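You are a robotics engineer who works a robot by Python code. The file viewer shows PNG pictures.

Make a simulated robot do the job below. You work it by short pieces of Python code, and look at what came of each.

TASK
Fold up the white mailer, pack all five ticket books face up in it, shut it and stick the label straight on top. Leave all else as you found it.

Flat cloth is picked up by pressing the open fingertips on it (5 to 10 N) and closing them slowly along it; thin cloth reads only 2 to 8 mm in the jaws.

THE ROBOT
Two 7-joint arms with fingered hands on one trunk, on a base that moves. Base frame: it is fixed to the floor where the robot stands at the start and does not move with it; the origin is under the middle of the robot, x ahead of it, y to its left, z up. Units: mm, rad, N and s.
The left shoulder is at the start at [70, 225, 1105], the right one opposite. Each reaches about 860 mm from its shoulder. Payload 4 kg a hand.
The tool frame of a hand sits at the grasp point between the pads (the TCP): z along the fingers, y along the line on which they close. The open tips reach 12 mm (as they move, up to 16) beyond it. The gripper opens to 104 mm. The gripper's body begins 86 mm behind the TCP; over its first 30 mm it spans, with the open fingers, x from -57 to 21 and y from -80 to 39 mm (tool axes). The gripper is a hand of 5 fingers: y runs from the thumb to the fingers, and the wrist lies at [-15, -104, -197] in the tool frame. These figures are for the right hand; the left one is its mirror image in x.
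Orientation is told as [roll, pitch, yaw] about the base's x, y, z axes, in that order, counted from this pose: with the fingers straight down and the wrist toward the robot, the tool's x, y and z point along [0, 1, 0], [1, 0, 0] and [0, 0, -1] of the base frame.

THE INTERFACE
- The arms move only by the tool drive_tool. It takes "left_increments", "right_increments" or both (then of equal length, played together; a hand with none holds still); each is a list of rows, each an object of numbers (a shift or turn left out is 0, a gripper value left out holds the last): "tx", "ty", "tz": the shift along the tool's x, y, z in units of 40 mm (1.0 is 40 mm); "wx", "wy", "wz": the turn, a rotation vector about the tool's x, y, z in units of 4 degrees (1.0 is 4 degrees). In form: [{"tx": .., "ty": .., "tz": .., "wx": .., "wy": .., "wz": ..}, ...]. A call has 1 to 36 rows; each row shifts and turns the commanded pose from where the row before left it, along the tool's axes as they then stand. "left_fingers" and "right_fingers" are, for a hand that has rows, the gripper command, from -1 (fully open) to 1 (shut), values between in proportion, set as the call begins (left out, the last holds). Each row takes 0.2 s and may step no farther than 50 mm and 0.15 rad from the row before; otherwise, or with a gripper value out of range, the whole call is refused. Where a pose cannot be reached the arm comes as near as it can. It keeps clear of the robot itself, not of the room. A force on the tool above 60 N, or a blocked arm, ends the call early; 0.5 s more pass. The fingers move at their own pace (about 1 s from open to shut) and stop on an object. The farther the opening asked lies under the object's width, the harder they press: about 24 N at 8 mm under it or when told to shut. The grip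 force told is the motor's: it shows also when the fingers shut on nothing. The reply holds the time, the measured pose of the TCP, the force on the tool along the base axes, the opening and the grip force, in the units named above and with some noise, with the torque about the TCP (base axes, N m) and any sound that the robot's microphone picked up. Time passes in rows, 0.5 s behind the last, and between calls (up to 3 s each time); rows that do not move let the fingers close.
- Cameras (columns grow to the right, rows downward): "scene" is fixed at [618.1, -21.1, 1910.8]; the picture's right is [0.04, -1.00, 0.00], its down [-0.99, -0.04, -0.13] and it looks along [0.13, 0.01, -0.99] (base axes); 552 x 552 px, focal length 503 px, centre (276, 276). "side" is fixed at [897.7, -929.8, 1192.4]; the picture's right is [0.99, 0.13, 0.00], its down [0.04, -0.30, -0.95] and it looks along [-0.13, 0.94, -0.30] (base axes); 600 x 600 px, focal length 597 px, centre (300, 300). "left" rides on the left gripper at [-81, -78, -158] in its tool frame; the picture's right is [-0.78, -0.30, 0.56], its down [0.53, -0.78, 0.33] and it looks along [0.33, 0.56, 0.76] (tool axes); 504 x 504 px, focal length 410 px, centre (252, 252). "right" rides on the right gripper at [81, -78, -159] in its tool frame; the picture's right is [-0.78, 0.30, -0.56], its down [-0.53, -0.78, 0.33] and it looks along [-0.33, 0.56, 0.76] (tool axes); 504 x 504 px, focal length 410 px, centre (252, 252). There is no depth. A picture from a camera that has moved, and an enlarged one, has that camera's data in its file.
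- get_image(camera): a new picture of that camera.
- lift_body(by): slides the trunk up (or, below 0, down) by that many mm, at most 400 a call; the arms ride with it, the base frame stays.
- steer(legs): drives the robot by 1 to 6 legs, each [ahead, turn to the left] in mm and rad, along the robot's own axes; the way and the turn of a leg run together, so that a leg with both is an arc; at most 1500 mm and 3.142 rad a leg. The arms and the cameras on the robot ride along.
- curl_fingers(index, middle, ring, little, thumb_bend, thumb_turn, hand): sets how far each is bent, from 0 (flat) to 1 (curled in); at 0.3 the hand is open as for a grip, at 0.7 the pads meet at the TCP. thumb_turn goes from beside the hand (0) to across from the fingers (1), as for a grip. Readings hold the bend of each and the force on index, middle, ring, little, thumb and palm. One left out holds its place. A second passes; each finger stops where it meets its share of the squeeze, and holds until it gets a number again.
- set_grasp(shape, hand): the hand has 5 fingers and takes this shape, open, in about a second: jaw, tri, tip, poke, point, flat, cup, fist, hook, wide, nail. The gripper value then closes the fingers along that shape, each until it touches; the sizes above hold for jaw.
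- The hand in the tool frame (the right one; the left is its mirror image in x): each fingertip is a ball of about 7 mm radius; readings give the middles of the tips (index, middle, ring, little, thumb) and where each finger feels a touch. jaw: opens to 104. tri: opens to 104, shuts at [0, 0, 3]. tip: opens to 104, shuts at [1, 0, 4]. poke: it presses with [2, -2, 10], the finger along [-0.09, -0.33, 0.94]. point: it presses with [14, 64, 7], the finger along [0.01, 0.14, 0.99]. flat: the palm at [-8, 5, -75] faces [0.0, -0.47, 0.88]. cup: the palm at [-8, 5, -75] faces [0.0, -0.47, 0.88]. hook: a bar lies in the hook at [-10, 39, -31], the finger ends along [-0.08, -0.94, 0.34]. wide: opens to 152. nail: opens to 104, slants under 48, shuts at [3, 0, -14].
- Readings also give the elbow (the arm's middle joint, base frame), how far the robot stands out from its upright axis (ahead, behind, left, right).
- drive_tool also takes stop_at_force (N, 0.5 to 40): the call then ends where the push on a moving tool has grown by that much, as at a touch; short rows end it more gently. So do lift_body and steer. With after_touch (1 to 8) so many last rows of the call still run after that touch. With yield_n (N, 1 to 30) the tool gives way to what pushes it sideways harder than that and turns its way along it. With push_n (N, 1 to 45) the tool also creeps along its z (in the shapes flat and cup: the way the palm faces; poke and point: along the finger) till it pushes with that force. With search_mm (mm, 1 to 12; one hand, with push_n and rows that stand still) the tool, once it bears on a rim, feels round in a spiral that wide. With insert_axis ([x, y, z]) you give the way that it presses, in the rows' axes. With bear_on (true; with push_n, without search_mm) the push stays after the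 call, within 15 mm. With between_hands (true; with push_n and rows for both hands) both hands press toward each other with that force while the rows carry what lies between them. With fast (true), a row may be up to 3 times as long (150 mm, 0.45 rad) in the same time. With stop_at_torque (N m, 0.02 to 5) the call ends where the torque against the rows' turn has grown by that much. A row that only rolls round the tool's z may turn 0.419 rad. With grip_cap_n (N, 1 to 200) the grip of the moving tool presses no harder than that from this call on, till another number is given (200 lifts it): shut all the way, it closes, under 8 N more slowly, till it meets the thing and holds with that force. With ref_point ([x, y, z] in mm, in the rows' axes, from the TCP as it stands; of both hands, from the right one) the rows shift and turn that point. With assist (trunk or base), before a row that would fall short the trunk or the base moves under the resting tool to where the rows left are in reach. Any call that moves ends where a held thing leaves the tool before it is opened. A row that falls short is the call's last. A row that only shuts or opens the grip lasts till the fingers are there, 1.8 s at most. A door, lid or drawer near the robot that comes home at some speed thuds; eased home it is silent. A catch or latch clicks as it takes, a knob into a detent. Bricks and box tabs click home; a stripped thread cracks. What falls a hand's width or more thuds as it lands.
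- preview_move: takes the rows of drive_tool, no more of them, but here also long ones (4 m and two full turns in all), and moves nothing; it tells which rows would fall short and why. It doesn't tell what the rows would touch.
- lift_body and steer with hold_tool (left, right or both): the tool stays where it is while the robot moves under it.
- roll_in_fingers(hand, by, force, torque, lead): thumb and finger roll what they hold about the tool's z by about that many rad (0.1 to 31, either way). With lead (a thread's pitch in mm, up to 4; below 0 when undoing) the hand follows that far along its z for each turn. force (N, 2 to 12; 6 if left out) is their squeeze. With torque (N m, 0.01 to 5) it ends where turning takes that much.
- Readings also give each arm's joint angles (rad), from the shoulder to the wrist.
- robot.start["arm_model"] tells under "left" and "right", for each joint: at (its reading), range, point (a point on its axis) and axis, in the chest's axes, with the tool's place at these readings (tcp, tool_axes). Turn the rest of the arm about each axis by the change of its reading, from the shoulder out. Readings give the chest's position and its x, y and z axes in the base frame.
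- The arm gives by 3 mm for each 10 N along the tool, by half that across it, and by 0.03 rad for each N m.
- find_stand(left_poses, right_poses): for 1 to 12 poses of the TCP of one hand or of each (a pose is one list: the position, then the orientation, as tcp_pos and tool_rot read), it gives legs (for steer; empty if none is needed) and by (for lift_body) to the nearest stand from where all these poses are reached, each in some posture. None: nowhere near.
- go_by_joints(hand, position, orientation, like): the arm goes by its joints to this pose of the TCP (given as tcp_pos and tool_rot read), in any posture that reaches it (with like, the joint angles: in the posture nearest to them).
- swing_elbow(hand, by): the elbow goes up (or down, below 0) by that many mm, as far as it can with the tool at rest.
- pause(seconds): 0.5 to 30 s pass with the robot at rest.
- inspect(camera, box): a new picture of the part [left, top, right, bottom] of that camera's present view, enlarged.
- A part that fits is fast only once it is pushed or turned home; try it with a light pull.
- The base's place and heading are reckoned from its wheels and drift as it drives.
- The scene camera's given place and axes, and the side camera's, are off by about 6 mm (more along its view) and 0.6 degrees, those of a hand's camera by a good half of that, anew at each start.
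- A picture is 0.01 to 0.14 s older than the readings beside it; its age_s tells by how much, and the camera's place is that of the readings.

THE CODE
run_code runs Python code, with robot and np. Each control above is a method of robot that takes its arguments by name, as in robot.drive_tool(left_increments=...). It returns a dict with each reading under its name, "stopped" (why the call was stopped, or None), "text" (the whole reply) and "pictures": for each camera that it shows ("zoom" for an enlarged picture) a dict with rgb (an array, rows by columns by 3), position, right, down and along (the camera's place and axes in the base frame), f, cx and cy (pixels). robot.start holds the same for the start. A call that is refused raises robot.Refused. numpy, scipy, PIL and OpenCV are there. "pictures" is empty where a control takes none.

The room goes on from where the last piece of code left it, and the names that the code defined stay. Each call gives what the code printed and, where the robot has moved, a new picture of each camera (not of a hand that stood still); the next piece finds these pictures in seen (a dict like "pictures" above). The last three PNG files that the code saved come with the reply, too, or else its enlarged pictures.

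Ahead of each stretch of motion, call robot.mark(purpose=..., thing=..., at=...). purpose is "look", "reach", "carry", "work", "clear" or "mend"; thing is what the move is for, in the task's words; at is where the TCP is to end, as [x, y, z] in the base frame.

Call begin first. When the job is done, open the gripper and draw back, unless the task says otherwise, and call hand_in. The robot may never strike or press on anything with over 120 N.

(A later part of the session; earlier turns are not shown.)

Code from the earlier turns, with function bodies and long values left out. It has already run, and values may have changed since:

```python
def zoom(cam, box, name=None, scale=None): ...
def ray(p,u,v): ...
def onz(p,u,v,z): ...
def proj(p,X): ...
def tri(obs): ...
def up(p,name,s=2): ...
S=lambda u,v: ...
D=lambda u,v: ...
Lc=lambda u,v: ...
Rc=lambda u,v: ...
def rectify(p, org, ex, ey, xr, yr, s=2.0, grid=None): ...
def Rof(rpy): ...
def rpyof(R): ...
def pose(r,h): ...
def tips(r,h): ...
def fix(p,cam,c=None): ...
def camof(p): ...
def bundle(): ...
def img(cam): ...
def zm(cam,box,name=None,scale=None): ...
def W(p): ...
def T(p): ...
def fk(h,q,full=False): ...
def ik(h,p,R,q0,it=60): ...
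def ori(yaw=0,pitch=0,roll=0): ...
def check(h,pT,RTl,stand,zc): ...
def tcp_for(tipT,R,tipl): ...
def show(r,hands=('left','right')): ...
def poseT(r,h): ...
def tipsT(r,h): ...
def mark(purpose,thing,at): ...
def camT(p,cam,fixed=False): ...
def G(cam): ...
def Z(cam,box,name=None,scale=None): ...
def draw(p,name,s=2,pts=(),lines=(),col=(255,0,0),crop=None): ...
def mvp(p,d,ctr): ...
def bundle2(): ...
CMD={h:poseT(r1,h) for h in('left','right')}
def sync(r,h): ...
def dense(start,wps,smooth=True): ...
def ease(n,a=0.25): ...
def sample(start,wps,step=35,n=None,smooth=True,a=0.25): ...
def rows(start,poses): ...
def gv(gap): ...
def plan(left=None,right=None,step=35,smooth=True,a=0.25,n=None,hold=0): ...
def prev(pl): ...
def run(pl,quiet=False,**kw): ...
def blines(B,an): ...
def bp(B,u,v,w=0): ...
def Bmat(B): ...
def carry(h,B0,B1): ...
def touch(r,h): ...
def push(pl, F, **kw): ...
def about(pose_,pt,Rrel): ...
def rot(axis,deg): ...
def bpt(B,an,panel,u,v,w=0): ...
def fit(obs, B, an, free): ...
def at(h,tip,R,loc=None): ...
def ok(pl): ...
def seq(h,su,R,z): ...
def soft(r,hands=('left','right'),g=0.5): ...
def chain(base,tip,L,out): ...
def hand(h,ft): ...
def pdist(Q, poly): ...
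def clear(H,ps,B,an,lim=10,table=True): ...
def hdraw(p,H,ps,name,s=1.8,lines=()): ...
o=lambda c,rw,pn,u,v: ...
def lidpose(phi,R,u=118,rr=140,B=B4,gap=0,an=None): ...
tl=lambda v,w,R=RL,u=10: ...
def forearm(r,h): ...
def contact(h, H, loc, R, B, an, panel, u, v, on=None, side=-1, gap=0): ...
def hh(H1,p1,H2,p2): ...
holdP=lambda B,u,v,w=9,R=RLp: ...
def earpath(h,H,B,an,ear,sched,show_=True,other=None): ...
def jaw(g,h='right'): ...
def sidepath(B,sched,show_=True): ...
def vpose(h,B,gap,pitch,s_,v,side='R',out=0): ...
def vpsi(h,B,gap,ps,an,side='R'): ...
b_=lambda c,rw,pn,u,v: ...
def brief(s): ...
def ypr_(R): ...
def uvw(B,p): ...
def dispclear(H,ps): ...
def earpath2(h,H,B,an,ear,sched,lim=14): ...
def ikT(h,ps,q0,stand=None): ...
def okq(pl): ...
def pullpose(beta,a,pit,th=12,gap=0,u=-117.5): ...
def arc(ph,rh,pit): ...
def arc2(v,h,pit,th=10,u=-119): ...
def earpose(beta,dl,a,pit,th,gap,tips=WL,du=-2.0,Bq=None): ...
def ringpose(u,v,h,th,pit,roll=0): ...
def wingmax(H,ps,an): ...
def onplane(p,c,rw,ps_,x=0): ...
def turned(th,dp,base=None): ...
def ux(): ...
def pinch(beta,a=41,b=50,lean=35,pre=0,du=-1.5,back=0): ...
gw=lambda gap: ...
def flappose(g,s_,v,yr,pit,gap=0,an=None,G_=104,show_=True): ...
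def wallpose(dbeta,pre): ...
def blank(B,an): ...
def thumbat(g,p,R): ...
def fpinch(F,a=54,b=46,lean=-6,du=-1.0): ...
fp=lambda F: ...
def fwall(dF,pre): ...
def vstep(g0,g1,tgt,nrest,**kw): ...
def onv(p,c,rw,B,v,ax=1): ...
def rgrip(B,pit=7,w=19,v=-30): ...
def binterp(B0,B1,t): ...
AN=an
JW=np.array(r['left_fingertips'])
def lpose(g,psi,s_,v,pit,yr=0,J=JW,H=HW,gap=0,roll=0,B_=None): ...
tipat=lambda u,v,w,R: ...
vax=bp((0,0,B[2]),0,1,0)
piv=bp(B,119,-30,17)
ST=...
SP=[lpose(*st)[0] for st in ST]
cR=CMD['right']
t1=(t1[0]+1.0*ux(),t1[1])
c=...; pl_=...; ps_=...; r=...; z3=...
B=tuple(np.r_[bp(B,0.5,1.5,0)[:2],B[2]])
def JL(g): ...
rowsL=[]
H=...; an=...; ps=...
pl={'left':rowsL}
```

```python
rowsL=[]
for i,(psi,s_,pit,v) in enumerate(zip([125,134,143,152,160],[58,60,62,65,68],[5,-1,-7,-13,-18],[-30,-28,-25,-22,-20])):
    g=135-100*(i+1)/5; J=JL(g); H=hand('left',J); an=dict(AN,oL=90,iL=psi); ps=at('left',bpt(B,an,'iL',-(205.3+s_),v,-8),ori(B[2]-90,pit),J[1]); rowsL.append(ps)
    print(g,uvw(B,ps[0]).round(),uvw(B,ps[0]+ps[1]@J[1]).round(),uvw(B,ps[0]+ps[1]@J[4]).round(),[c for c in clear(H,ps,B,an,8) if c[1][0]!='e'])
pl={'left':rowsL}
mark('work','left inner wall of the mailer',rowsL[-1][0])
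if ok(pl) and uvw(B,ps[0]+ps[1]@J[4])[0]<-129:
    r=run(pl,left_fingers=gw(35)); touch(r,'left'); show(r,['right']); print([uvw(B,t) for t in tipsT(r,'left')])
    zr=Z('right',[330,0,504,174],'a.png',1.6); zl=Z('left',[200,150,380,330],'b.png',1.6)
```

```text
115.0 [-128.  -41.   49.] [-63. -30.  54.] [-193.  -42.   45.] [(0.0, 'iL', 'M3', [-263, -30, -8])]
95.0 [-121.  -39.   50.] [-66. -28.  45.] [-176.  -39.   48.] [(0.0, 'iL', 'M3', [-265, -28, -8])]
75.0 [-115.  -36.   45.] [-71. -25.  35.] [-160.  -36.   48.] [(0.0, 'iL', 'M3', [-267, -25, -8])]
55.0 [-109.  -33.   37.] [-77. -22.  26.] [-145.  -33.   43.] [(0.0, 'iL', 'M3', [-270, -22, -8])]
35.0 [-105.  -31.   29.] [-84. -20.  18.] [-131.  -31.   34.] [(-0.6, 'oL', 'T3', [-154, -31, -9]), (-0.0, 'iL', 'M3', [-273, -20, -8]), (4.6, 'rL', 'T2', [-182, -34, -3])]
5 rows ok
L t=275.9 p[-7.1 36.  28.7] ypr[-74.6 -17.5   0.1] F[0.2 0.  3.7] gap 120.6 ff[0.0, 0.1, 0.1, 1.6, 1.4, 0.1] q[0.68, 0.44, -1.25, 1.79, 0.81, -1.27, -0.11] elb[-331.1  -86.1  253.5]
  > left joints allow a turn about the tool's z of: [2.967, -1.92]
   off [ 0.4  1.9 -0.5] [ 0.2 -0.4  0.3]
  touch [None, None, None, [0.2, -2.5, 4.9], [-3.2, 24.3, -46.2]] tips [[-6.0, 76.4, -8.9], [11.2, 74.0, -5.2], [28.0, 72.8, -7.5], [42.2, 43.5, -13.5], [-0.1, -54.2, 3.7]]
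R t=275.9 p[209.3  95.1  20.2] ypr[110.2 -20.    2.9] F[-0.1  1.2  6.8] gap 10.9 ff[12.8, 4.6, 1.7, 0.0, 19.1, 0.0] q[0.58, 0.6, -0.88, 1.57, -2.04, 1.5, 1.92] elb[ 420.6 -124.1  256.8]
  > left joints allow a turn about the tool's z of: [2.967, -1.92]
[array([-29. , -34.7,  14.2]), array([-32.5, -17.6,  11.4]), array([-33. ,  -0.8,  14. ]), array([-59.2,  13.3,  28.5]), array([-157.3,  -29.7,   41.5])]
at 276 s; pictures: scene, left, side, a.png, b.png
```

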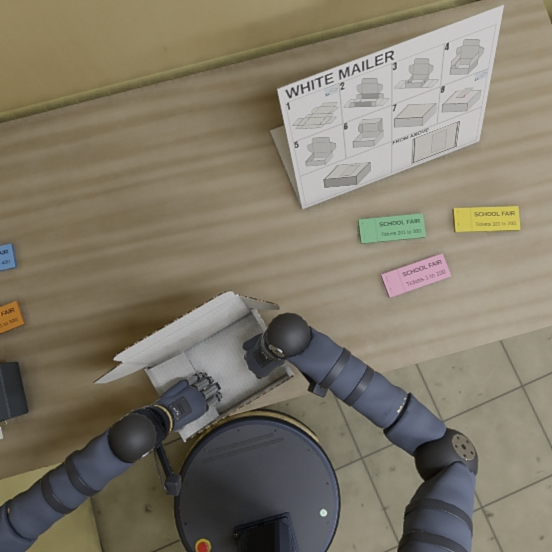

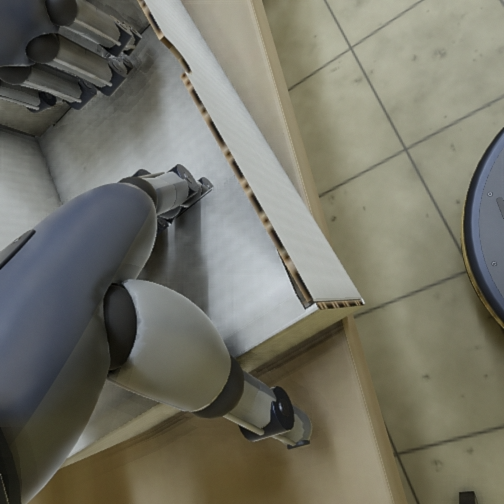

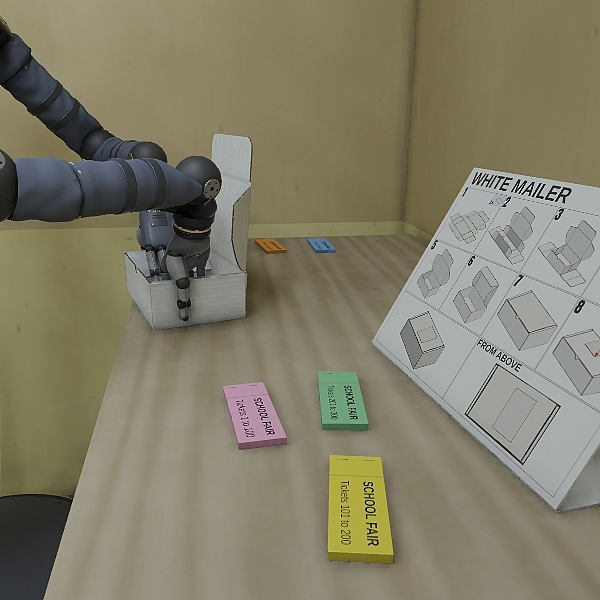

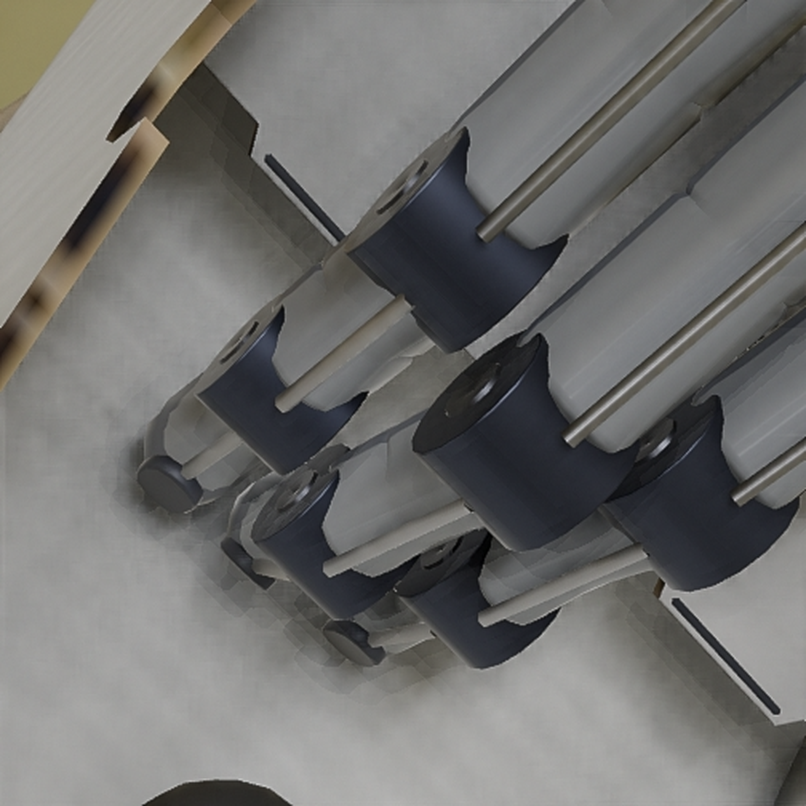

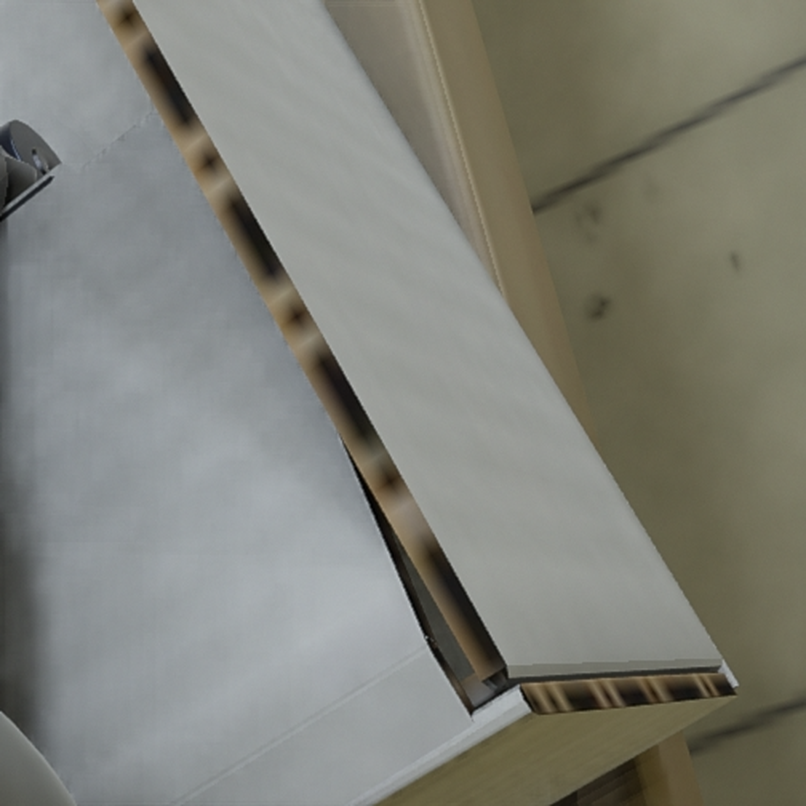

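```python
print(r['text'][:700])
pl_=G('left'); H=hand('left',r['left_fingertips']); pm=poseT(r,'left')
an=dict(AN,oL=90,iL=140)
draw(pl_,'a.png',1.8,lines=blines(B,an),pts=list(tipsT(r,'left'))+[pm[0]+pm[1]@np.array(r['left_touch'][4])])
print(clear(H,pm,B,an,12))
ps_=G('scene'); c=proj(ps_,bp(B,-60,0,30))[0].astype(int); z3=Z('scene',[c[0]-60,c[1]-60,c[0]+60,c[1]+60]); draw(z3,'b.png',1.8,lines=blines(B,an),pts=list(tipsT(r,'left')))
```

```text
time: 275.9
left_tcp_pos: [465.5, 152.1, 878.7]
left_tool_rot: [0.002, 0.306, -1.0]
left_ft_force: [0.1, -0.2, 3.7]
left_moment: [-0.06, -0.05, -0.05]
left_finger_gap: 120.6
left_gripper_force: 4.8
left_shape: wide
left_bend: [0.2, 0.22, 0.21, 0.44, 0.06, 0.98]
left_finger forces: [0.0, 0.1, 0.1, 1.6, 1.4, 0.1]
left_fingertips: [[-6.0, 76.4, -8.9], [11.2, 74.0, -5.2], [28.0, 72.8, -7.5], [42.2, 43.5, -13.5], [-0.1, -54.2, 3.7]]
left_touch: [-, -, -, [42.4, 41.0, -8.6], [-3.3, -29.9, -42.5]]
left_joint angles: [0.677, 0.445, -1.251, 1.792, 0.812, -1.267, -0.11]
left_elbow: [249.8, 427.2, 1103.5]
right_tcp_pos: [586.1, -37.0, 870.2]
right_tool_rot: [0.05, 0.349, 2.225]
right_ft_force: [1.1, 0.
[(1.9, 'bot', 'M3', [-32, -18, 10]), (1.9, 'iL', 'L3', [-281, 13, -9]), (4.9, 'table', 'M3')]
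at 276 s; pictures: a.png, b.png
```

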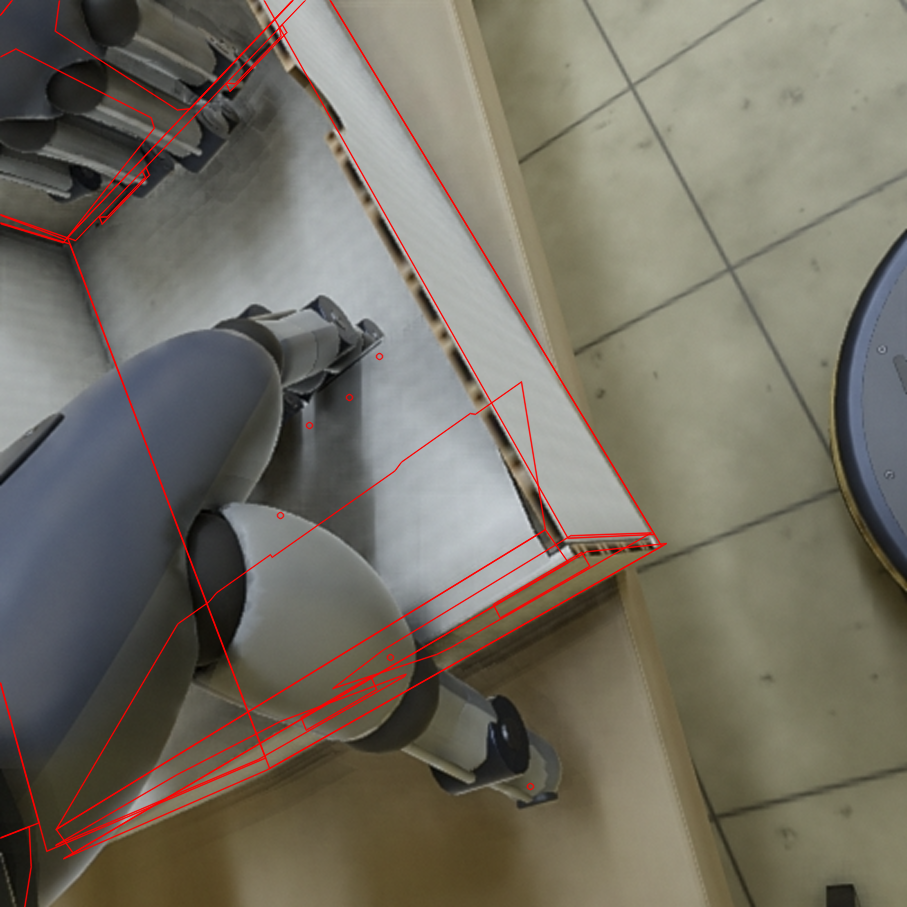

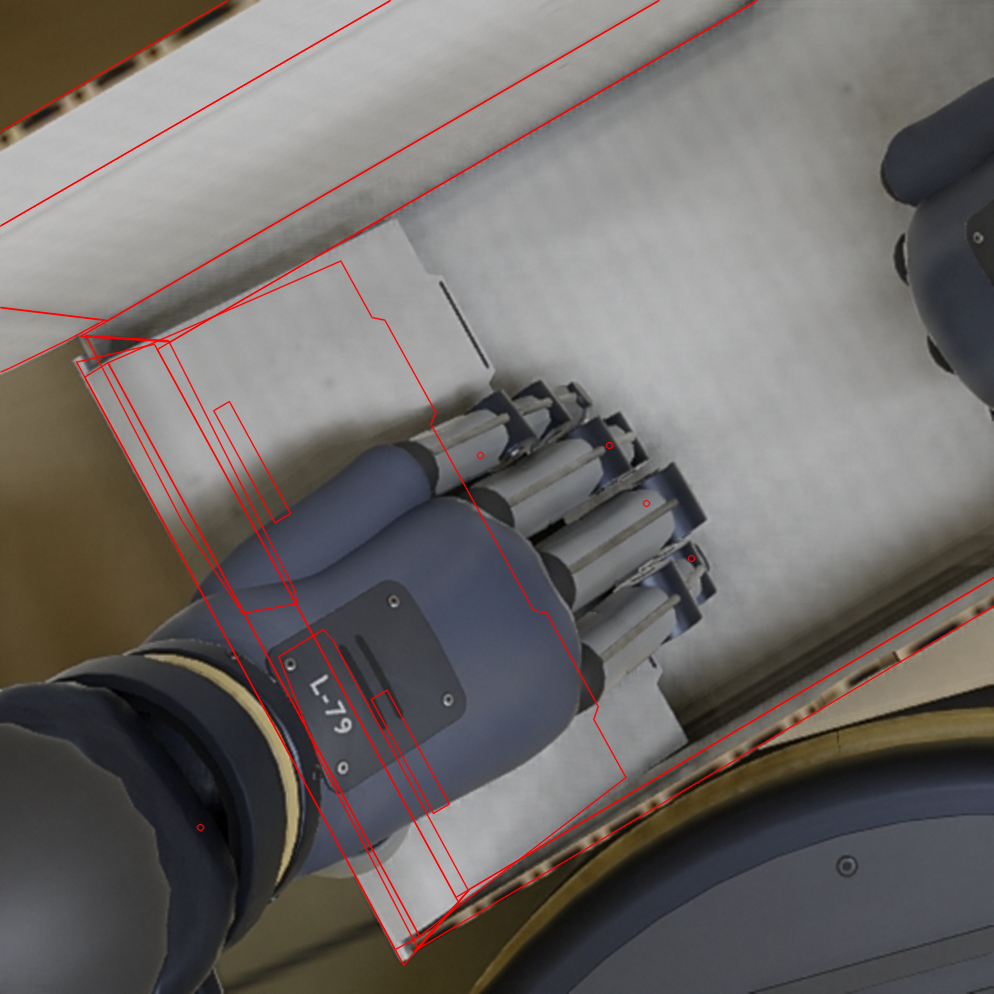

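```python
sync(r,'left'); cL=CMD['left']
def Lp(u,w,pit,v=-31): return (bp(B,u,v,w),ori(B[2]-90,pit))
wps=[Lp(-90,45,-11),Lp(-92,75,2),Lp(-105,115,18),Lp(-135,140,33)]
pl=plan(left=wps,step=30,a=0.2)
H=hand('left',JL(110)); HR=hand('right',r['right_fingertips'])
for ps in pl['left']: print(uvw(B,ps[0]+ps[1]@JL(110)[1]).round(),uvw(B,ps[0]+ps[1]@JL(110)[4]).round(),hh(H,ps,HR,CMD['right']),[c for c in clear(H,ps,B,dict(AN,oL=90,iL=100),8) if c[1][0]!='e'])
mark('mend','left inner wall (fingertips slid past its edge)',wps[-1][0])
if ok(pl):
    r=run(pl,left_fingers=gw(110)); touch(r,'left')
    an=dict(AN,oL=57,iL=80)
    ps_=G('scene'); c=proj(ps_,bp(B,-80,0,30))[0].astype(int); z3=Z('scene',[c[0]-80,c[1]-80,c[0]+80,c[1]+80])
    draw(z3,'b.png',1.8,lines=blines(B,an)); pl_=G('left'); draw(pl_,'a.png',1.8,lines=blines(B,an))
```

```text
[-33. -19.  22.] [-153.  -31.   53.] (73, 'M1', 'M1') [(-7.1, 'iL', 'I1', [-282, -40, -3])]
[-28. -20.  46.] [-152.  -32.   62.] (71, 'M1', 'M0') [(-3.2, 'iL', 'I2', [-287, -39, -3])]
[-29. -20.  70.] [-154.  -32.   71.] (73, 'M2', 'M0') [(2.0, 'iL', 'I3', [-292, -37, -4])]
[-33. -20.  96.] [-156.  -32.   81.] (81, 'M2', 'M0') []
[-40. -20. 122.] [-161.  -32.   92.] (95, 'M3', 'M0') []
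[-52. -20. 144.] [-168.  -32.   99.] (113, 'M3', 'M0') []
[-69. -20. 163.] [-179.  -32.  104.] (137, 'M3', 'palm') []
[-81. -20. 172.] [-187.  -32.  106.] (152, 'M3', 'palm') []
8 rows ok
STOPPED: stopped in row 5 (left hand): the held thing left the tool; the commanded pose is now the measured one
L t=277.8 p[ 5.1 37.6 81.6] ypr[-74.8   4.3  -0. ] F[ 0.1  0.5 -0.5] gap 120.4 ff[0.0, 0.1, 0.1, 0.0, 0.8, 0.1] q[0.59, 0.64, -1.13, 1.99, 0.94, -0.94, -0.21] elb[-386.8 -119.4  260.2]
  > left joints allow a turn about the tool's z of: [3.316, -2.094]
  > stopped in row 5 (left hand): the held thing left the tool; the commanded pose is now the measured one
   off [ 41.2  11.2 -58.4] [-7.5 27.7  0.1]
  touch [None, None, None, None, [0.7, 7.0, -2.8]] tips [[-6.1, 70.7, -6.0], [10.0, 68.1, -4.5], [28.3, 71.9, -7.4], [43.0, 66.0, -24.8], [-0.3, -45.5, 5.0]]
at 279 s; pictures: scene, left, side, b.png, a.png
```

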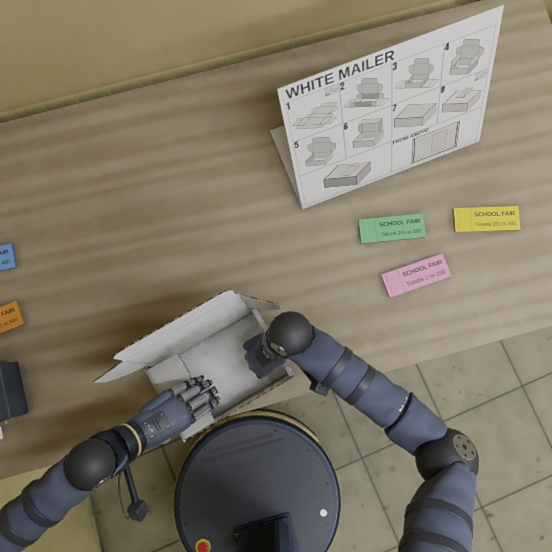

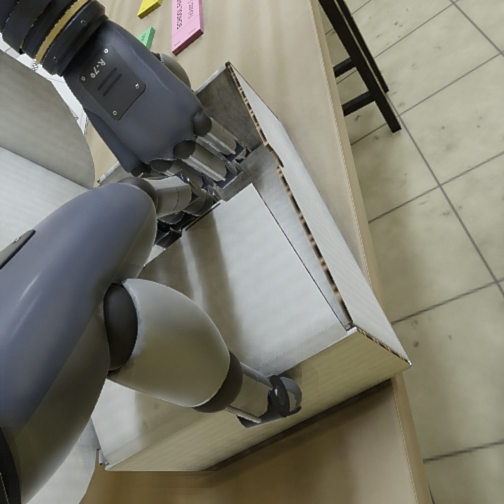

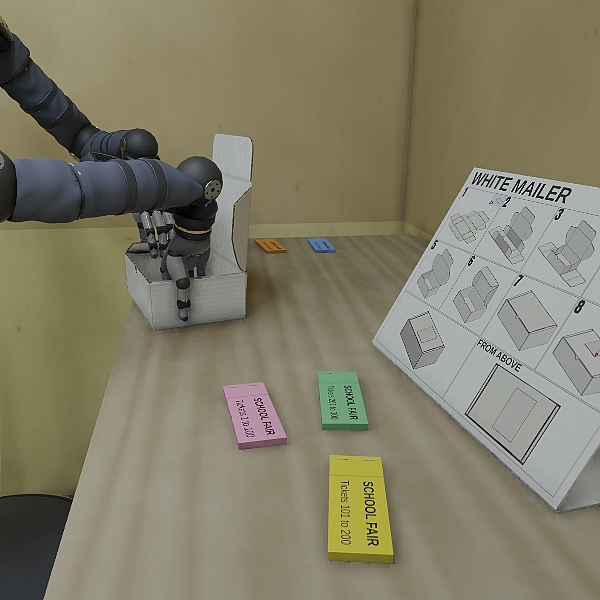

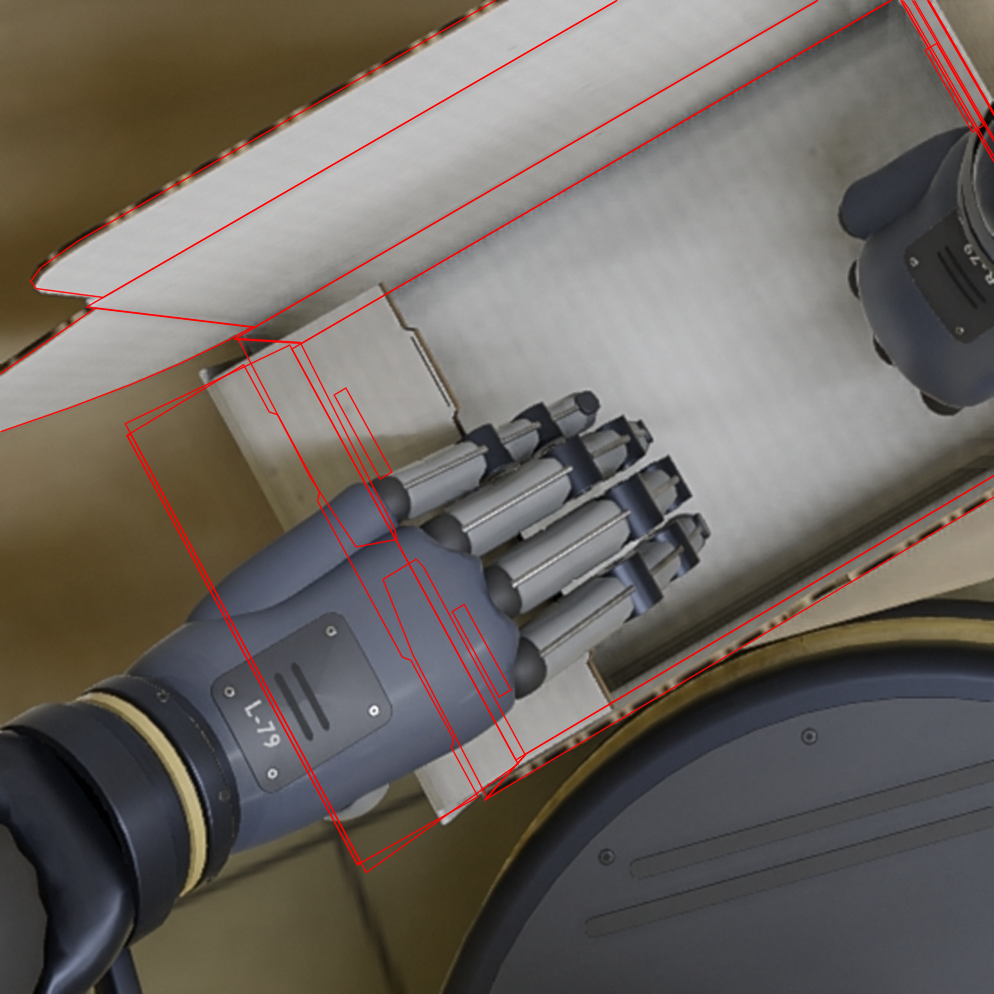

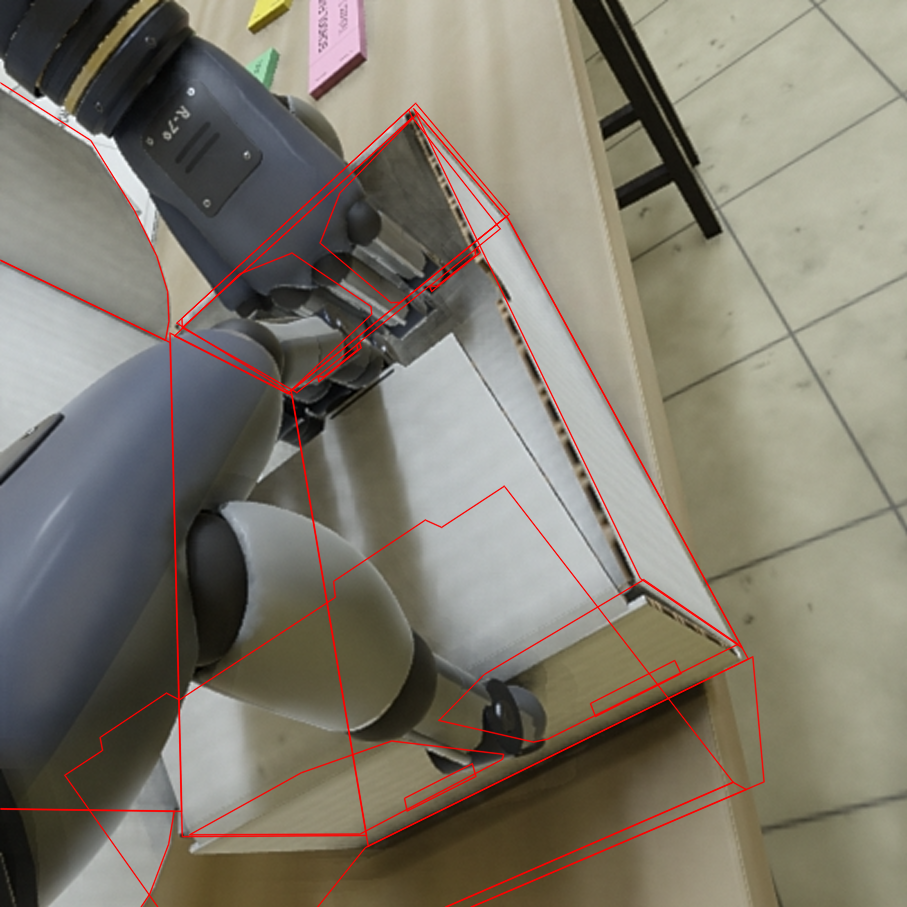

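```python
r=robot.set_grasp(shape='jaw',hand='left'); show(r); touch(r,'left'); print(r['right_moment'])
sync(r,'left'); sync(r,'right'); cR=CMD['right']; print(uvw(B,CMD['left'][0]))
wps=[Lp(-103,113,16),Lp(-135,140,32)]
pl=plan(left=wps,step=30,a=0.2)
t1=about(cR,bp(B,119,-30,17),rot(vax,-1.0)); t1=(t1[0]+[0,0,-2],t1[1])
pl['right']=[t1]*len(pl['left'])
if ok(pl):
    r=run(pl); touch(r,'left'); print(r['right_moment'])
    an=dict(AN,oL=57,iL=80)
    ps_=G('scene'); c=proj(ps_,bp(B,-80,0,30))[0].astype(int); z3=Z('scene',[c[0]-80,c[1]-80,c[0]+80,c[1]+80])
    draw(z3,'b.png',1.8,lines=blines(B,an)); pl_=G('left'); draw(pl_,'a.png',1.8,lines=blines(B,an))
```

```text
L t=279.8 p[ 4.5 36.2 80.9] ypr[-74.9   4.4   0.1] F[-0.1 -0.3  0.7] gap 96.4 ff[0.0, 0.0, 0.0, 0.0, 0.5, 0.0] q[0.59, 0.64, -1.13, 1.99, 0.94, -0.94, -0.21] elb[-390.  -120.1  259.4]
R t=279.8 p[209.5  94.   20.4] ypr[110.3 -18.9   3. ] F[ 0.2 -0.1  2.3] gap 10.6 ff[9.8, 3.0, 1.2, 0.1, 15.1, 0.0] q[0.58, 0.6, -0.87, 1.57, -2.02, 1.5, 1.9] elb[ 417.  -121.2  258.2]
  touch [None, None, None, None, [1.0, 5.8, 1.1]] tips [[-6.3, 58.3, 2.1], [10.3, 58.6, 4.4], [27.4, 60.2, -0.5], [43.1, 57.9, -19.0], [-0.2, -58.1, 1.9]]
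[0.52, 0.32, -0.01]
[-93.3 -32.1  80.9]
5 rows ok
L t=282.1 p[-36.4  24.8 140.9] ypr[-74.8  32.1   0.1] F[ 0.7 -0.2  0.1] gap 99.1 ff[0.0, 0.1, 0.0, 0.1, 0.0, 0.0] q[0.39, 0.96, -0.99, 2.08, 1.71, -0.41, -0.97] elb[-469.  -193.6  302.9]
R t=282.1 p[209.5  94.2  20.3] ypr[110.3 -19.3   2.9] F[2.2 0.2 5.6] gap 10.7 ff[10.8, 3.4, 1.5, 0.1, 18.0, 0.0] q[0.58, 0.6, -0.87, 1.57, -2.02, 1.5, 1.91] elb[ 417.  -121.2  258.2]
  > left joints allow a turn about the tool's z of: [4.538, 0.0]
  > right joints allow a turn about the tool's z of: [1.047, -2.443]
   off [-0.4 -1.6  0.9] [ 0.1 -0.1  0.2]
   off [0.1 0.2 1.9] [ 0.   0.6 -0. ]
  touch [None, None, None, None, None] tips [[-6.5, 58.5, 2.5], [10.3, 58.6, 4.4], [26.6, 58.2, -0.4], [43.7, 56.9, -19.4], [0.5, -60.6, 2.3]]
[0.64, 0.47, 0.02]
at 282 s; pictures: scene, left, side, b.png, a.png
```

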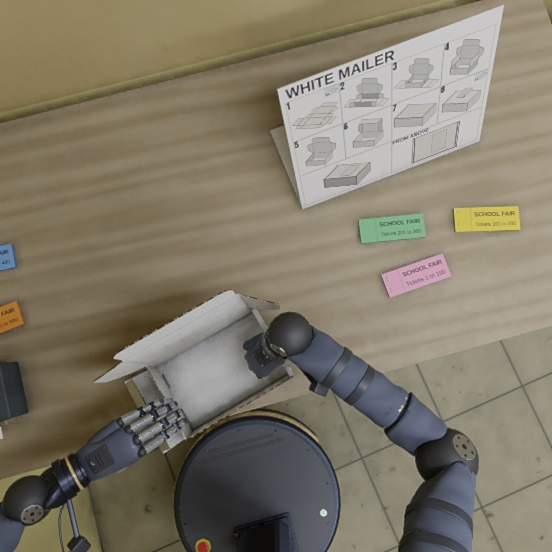

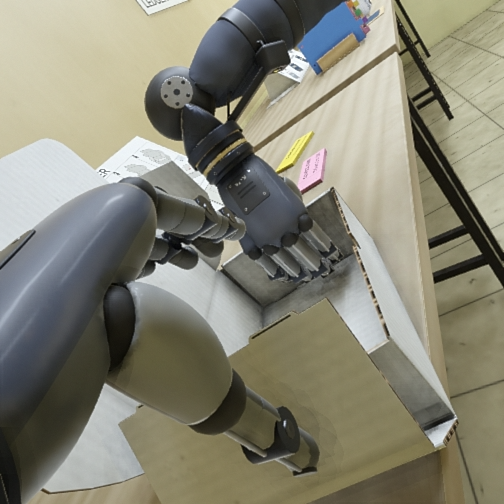

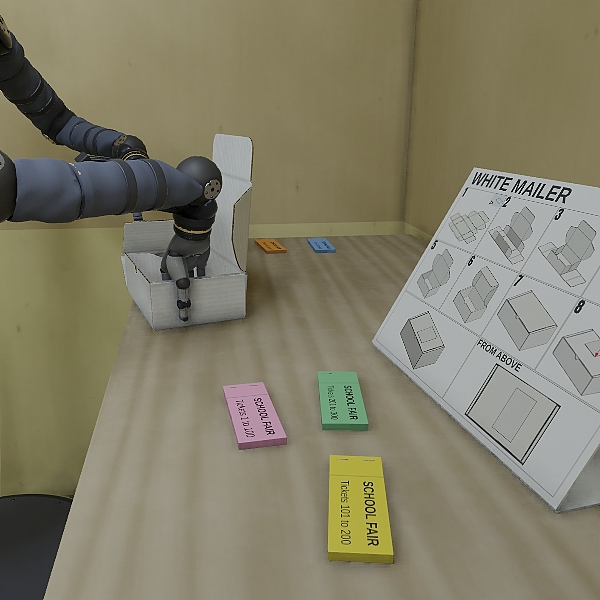

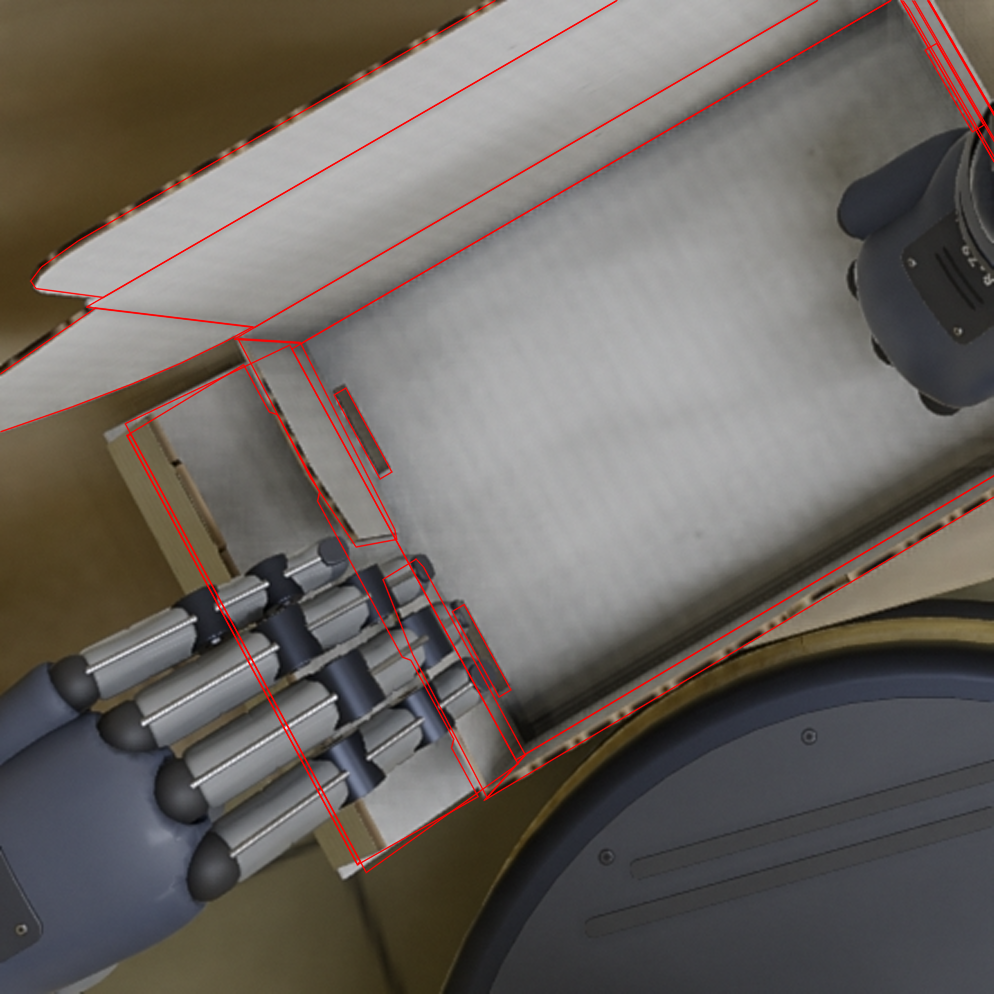

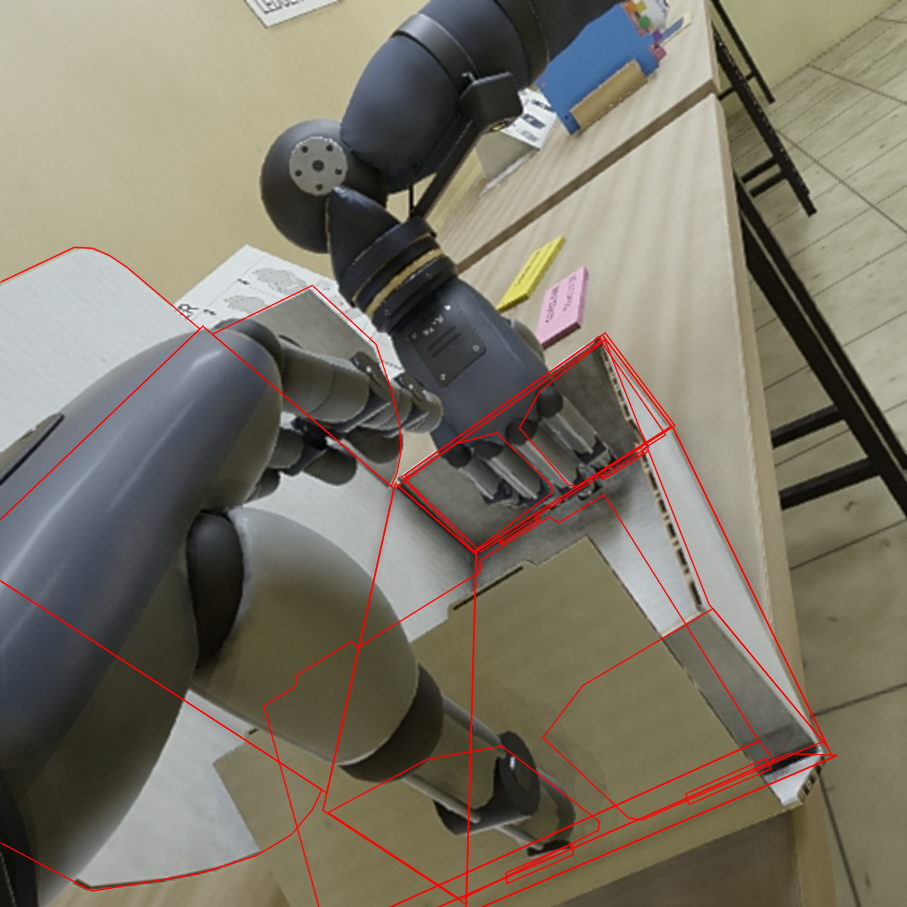

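```python
s=1.8
obs=[(pl_,590/s,537/s,'iL',-279.6,-72,-1.5),(pl_,213/s,765/s,'iL',-279.6,72,-1.5),(z3,106/s,436/s,'oL',-198,79,-1.5),(z3,342/s,878/s,'oL',-198,-79,-1.5),(z3,151/s,417/s,'iL',-279.6,72,0),(z3,385/s,850/s,'iL',-279.6,-72,0),(z3,338/s,388/s,'bot',-114.5,57,1.5),(z3,383/s,474/s,'bot',-114.5,25,1.5),(pl_,703/s,607/s,'F',-118,-154.5,0)]
b,an=fit(obs,B,dict(AN,oL=50,iL=66),['X','Y','yaw','oL','iL']); print(B)
g_=56; J=jaw(g_,'left'); H=hand('left',J)
def fpose(g,psi,s_,v,pit,gap=g_,off=0):
    J=jaw(gap,'left'); a_=dict(AN,oL=g,iL=psi); ps=at('left',bpt(B,a_,'iL',-(205.3+s_),v,-8-off),ori(B[2]-90,pit),J[1])
    print((g,psi),uvw(B,ps[0]+ps[1]@J[1]).round(),uvw(B,ps[0]+ps[1]@J[4]).round(),[c for c in clear(hand('left',J),ps,B,a_,10) if c[1][0]!='e']); return ps
SP=[fpose(an['oL'],an['iL'],50,-20,40,off=12),fpose(60,72,47,-20,40),fpose(72,79,45,-20,38),fpose(83,87,45,-20,34),fpose(89,98,46,-20,25),fpose(90,112,51,-20,13),fpose(90,125,57,-20,3),fpose(90,136,63,-20,-5)]
```

```text
fit {'X': 86.0, 'Y': 92.7, 'yaw': 15.1, 'oL': 49.4, 'iL': 68.9} res mm [1.4 0.4 1.1 0.6 1.6 0.4 0.3 0.5 0.7]
(np.float64(86.28652242146802), np.float64(91.39872728795646), np.float64(15.067151996805094))
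(np.float64(49.44903719192392), np.float64(68.94762882665599)) [-166.  -20.  120.] [-221.  -31.   76.] []
(60, 72) [-134.  -20.  115.] [-188.  -31.   71.] [(-0.1, 'iL', 'I3', [-254, -37, -8])]
(72, 79) [-107.  -20.  110.] [-163.  -31.   67.] [(0.0, 'iL', 'M3', [-250, -20, -8]), (9.8, 'oL', 'T3', [-197, -31, -19]), (9.9, 'rL', 'T3', [-185, -31, -14])]
(83, 87) [-84. -20.  99.] [-143.  -31.   60.] [(-0.0, 'iL', 'M3', [-250, -20, -8]), (4.3, 'oL', 'T3', [-183, -31, -14])]
(89, 98) [-71. -20.  85.] [-135.  -31.   56.] [(-0.0, 'iL', 'M3', [-251, -20, -8]), (3.2, 'oL', 'T3', [-177, -31, -13])]
(90, 112) [-65. -20.  70.] [-134.  -31.   55.] [(0.0, 'iL', 'M3', [-256, -20, -8]), (3.1, 'oL', 'T3', [-176, -31, -13])]
(90, 125) [-64. -20.  55.] [-134.  -31.   52.] [(0.0, 'iL', 'M3', [-262, -20, -8]), (3.2, 'oL', 'T3', [-173, -31, -13])]
(90, 136) [-65. -20.  41.] [-136.  -31.   48.] [(0.0, 'iL', 'M3', [-268, -20, -8]), (4.4, 'oL', 'T3', [-168, -31, -14])]
at 282 s; pictures: none, as the robot has not moved
```

```python
B=tuple(np.r_[(np.array(b[:2])+B[:2])/2,B[2]])
SP=[fpose(an['oL'],an['iL'],50,-20,40,off=12),fpose(60,72,47,-20,40),fpose(72,79,45,-20,38),fpose(83,87,45,-20,34),fpose(89.5,97,47,-20,25),fpose(90,110,52,-20,13),fpose(90,122,58,-20,3),fpose(90,131,63,-20,-3)]
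pre=(SP[0][0]+bp((0,0,B[2]),8,0,22),ori(B[2]-90,38))
cL=CMD['left']; r1=sample(cL,[pre,SP[0]],n=4,a=0.2); r2=sample(SP[0],SP[1:],step=22,a=0.15)
for i,ps in enumerate(r1):
    for g in (104-12*i,56): print(g,clear(hand('left',jaw(g,'left')),ps,B,an,15)[:1],end=' ')
    print()
pl={'left':r1+r2}
mark('work','left inner wall of the mailer',SP[-1][0])
if ok(pl):
    r=run(pl,left_fingers=gv(56)); touch(r,'left'); show(r,['right']); print([uvw(B,t) for t in tipsT(r,'left')])
    an=dict(AN,oL=90,iL=131)
    zr=Z('right',[330,0,504,174]); draw(zr,'a.png',1.6,lines=blines(B,an))
    c=proj(ps_,bp(B,-80,0,30))[0].astype(int); z3=Z('scene',[c[0]-70,c[1]-70,c[0]+70,c[1]+70]); draw(z3,'b.png',1.8,lines=blines(B,an))
```

```text
(np.float64(49.44903719192392), np.float64(68.94762882665599)) [-166.  -20.  120.] [-221.  -31.   76.] []
(60, 72) [-134.  -20.  115.] [-188.  -31.   71.] [(-0.1, 'iL', 'I3', [-254, -37, -8])]
(72, 79) [-107.  -20.  110.] [-163.  -31.   67.] [(0.0, 'iL', 'M3', [-250, -20, -8]), (9.8, 'oL', 'T3', [-197, -31, -19]), (9.9, 'rL', 'T3', [-185, -31, -14])]
(83, 87) [-84. -20.  99.] [-143.  -31.   60.] [(-0.0, 'iL', 'M3', [-250, -20, -8]), (4.3, 'oL', 'T3', [-183, -31, -14])]
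(89.5, 97) [-69. -20.  85.] [-134.  -31.   57.] [(0.0, 'iL', 'M3', [-252, -20, -8]), (2.0, 'oL', 'T3', [-177, -31, -12])]
(90, 110) [-64. -20.  72.] [-133.  -31.   57.] [(0.0, 'iL', 'M3', [-257, -20, -8]), (1.9, 'oL', 'T3', [-177, -31, -11])]
(90, 122) [-62. -20.  57.] [-132.  -31.   55.] [(0.0, 'iL', 'M3', [-263, -20, -8]), (1.1, 'oL', 'T3', [-175, -31, -11])]
(90, 131) [-62. -20.  46.] [-133.  -31.   50.] [(0.0, 'iL', 'M3', [-268, -20, -8]), (1.4, 'oL', 'T3', [-171, -31, -11])]
104 [] 56 [(13.8, 'iL', 'I3', [-304, -37, -1])] 
92 [] 56 [(9.4, 'iL', 'I3', [-290, -37, -16])] 
80 [(10.9, 'iL', 'I3', [-286, -37, -19])] 56 [(14.7, 'iL', 'I3', [-275, -37, -23])] 
68 [(9.7, 'iL', 'M3', [-261, -20, -18])] 56 [(11.6, 'iL', 'I3', [-257, -37, -20])] 
17 rows ok
L t=286.1 p[ 1.  35.1 52.3] ypr[-74.9  -2.9  -0.2] F[0.6 0.6 0.3] gap 55.2 ff[0.0, 1.3, 0.1, 0.1, 0.0, 0.0] q[0.66, 0.59, -1.24, 1.91, 0.89, -0.99, -0.14] elb[-373.7  -98.7  266.9]
  > left joints allow a turn about the tool's z of: [3.316, -2.094]
   off [ 0.1 -2.   1. ] [-0.2 -0.2  0. ]
  touch [None, [2.1, -1.3, 8.0], None, None, None] tips [[-6.7, 35.0, 3.7], [11.0, 34.8, 5.1], [26.8, 36.3, 0.4], [43.2, 38.2, -11.2], [0.3, -36.0, 2.6]]
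R t=286.1 p[209.4  94.2  20.4] ypr[110.2 -19.3   2.9] F[1.  0.3 5.3] gap 10.4 ff[11.2, 3.4, 1.3, 0.0, 17.6, 0.1] q[0.58, 0.6, -0.87, 1.57, -2.03, 1.5, 1.91] elb[ 414.9 -121.9  257.8]
  > left joints allow a turn about the tool's z of: [3.316, -2.094]
[array([-62.2, -39.6,  46.9]), array([-62.5, -21.9,  45.4]), array([-60.8,  -6.1,  50. ]), array([-58.3,  10.4,  61.4]), array([-133.1,  -32.6,   51.5])]
at 286 s; pictures: scene, left, side, a.png, b.png
```

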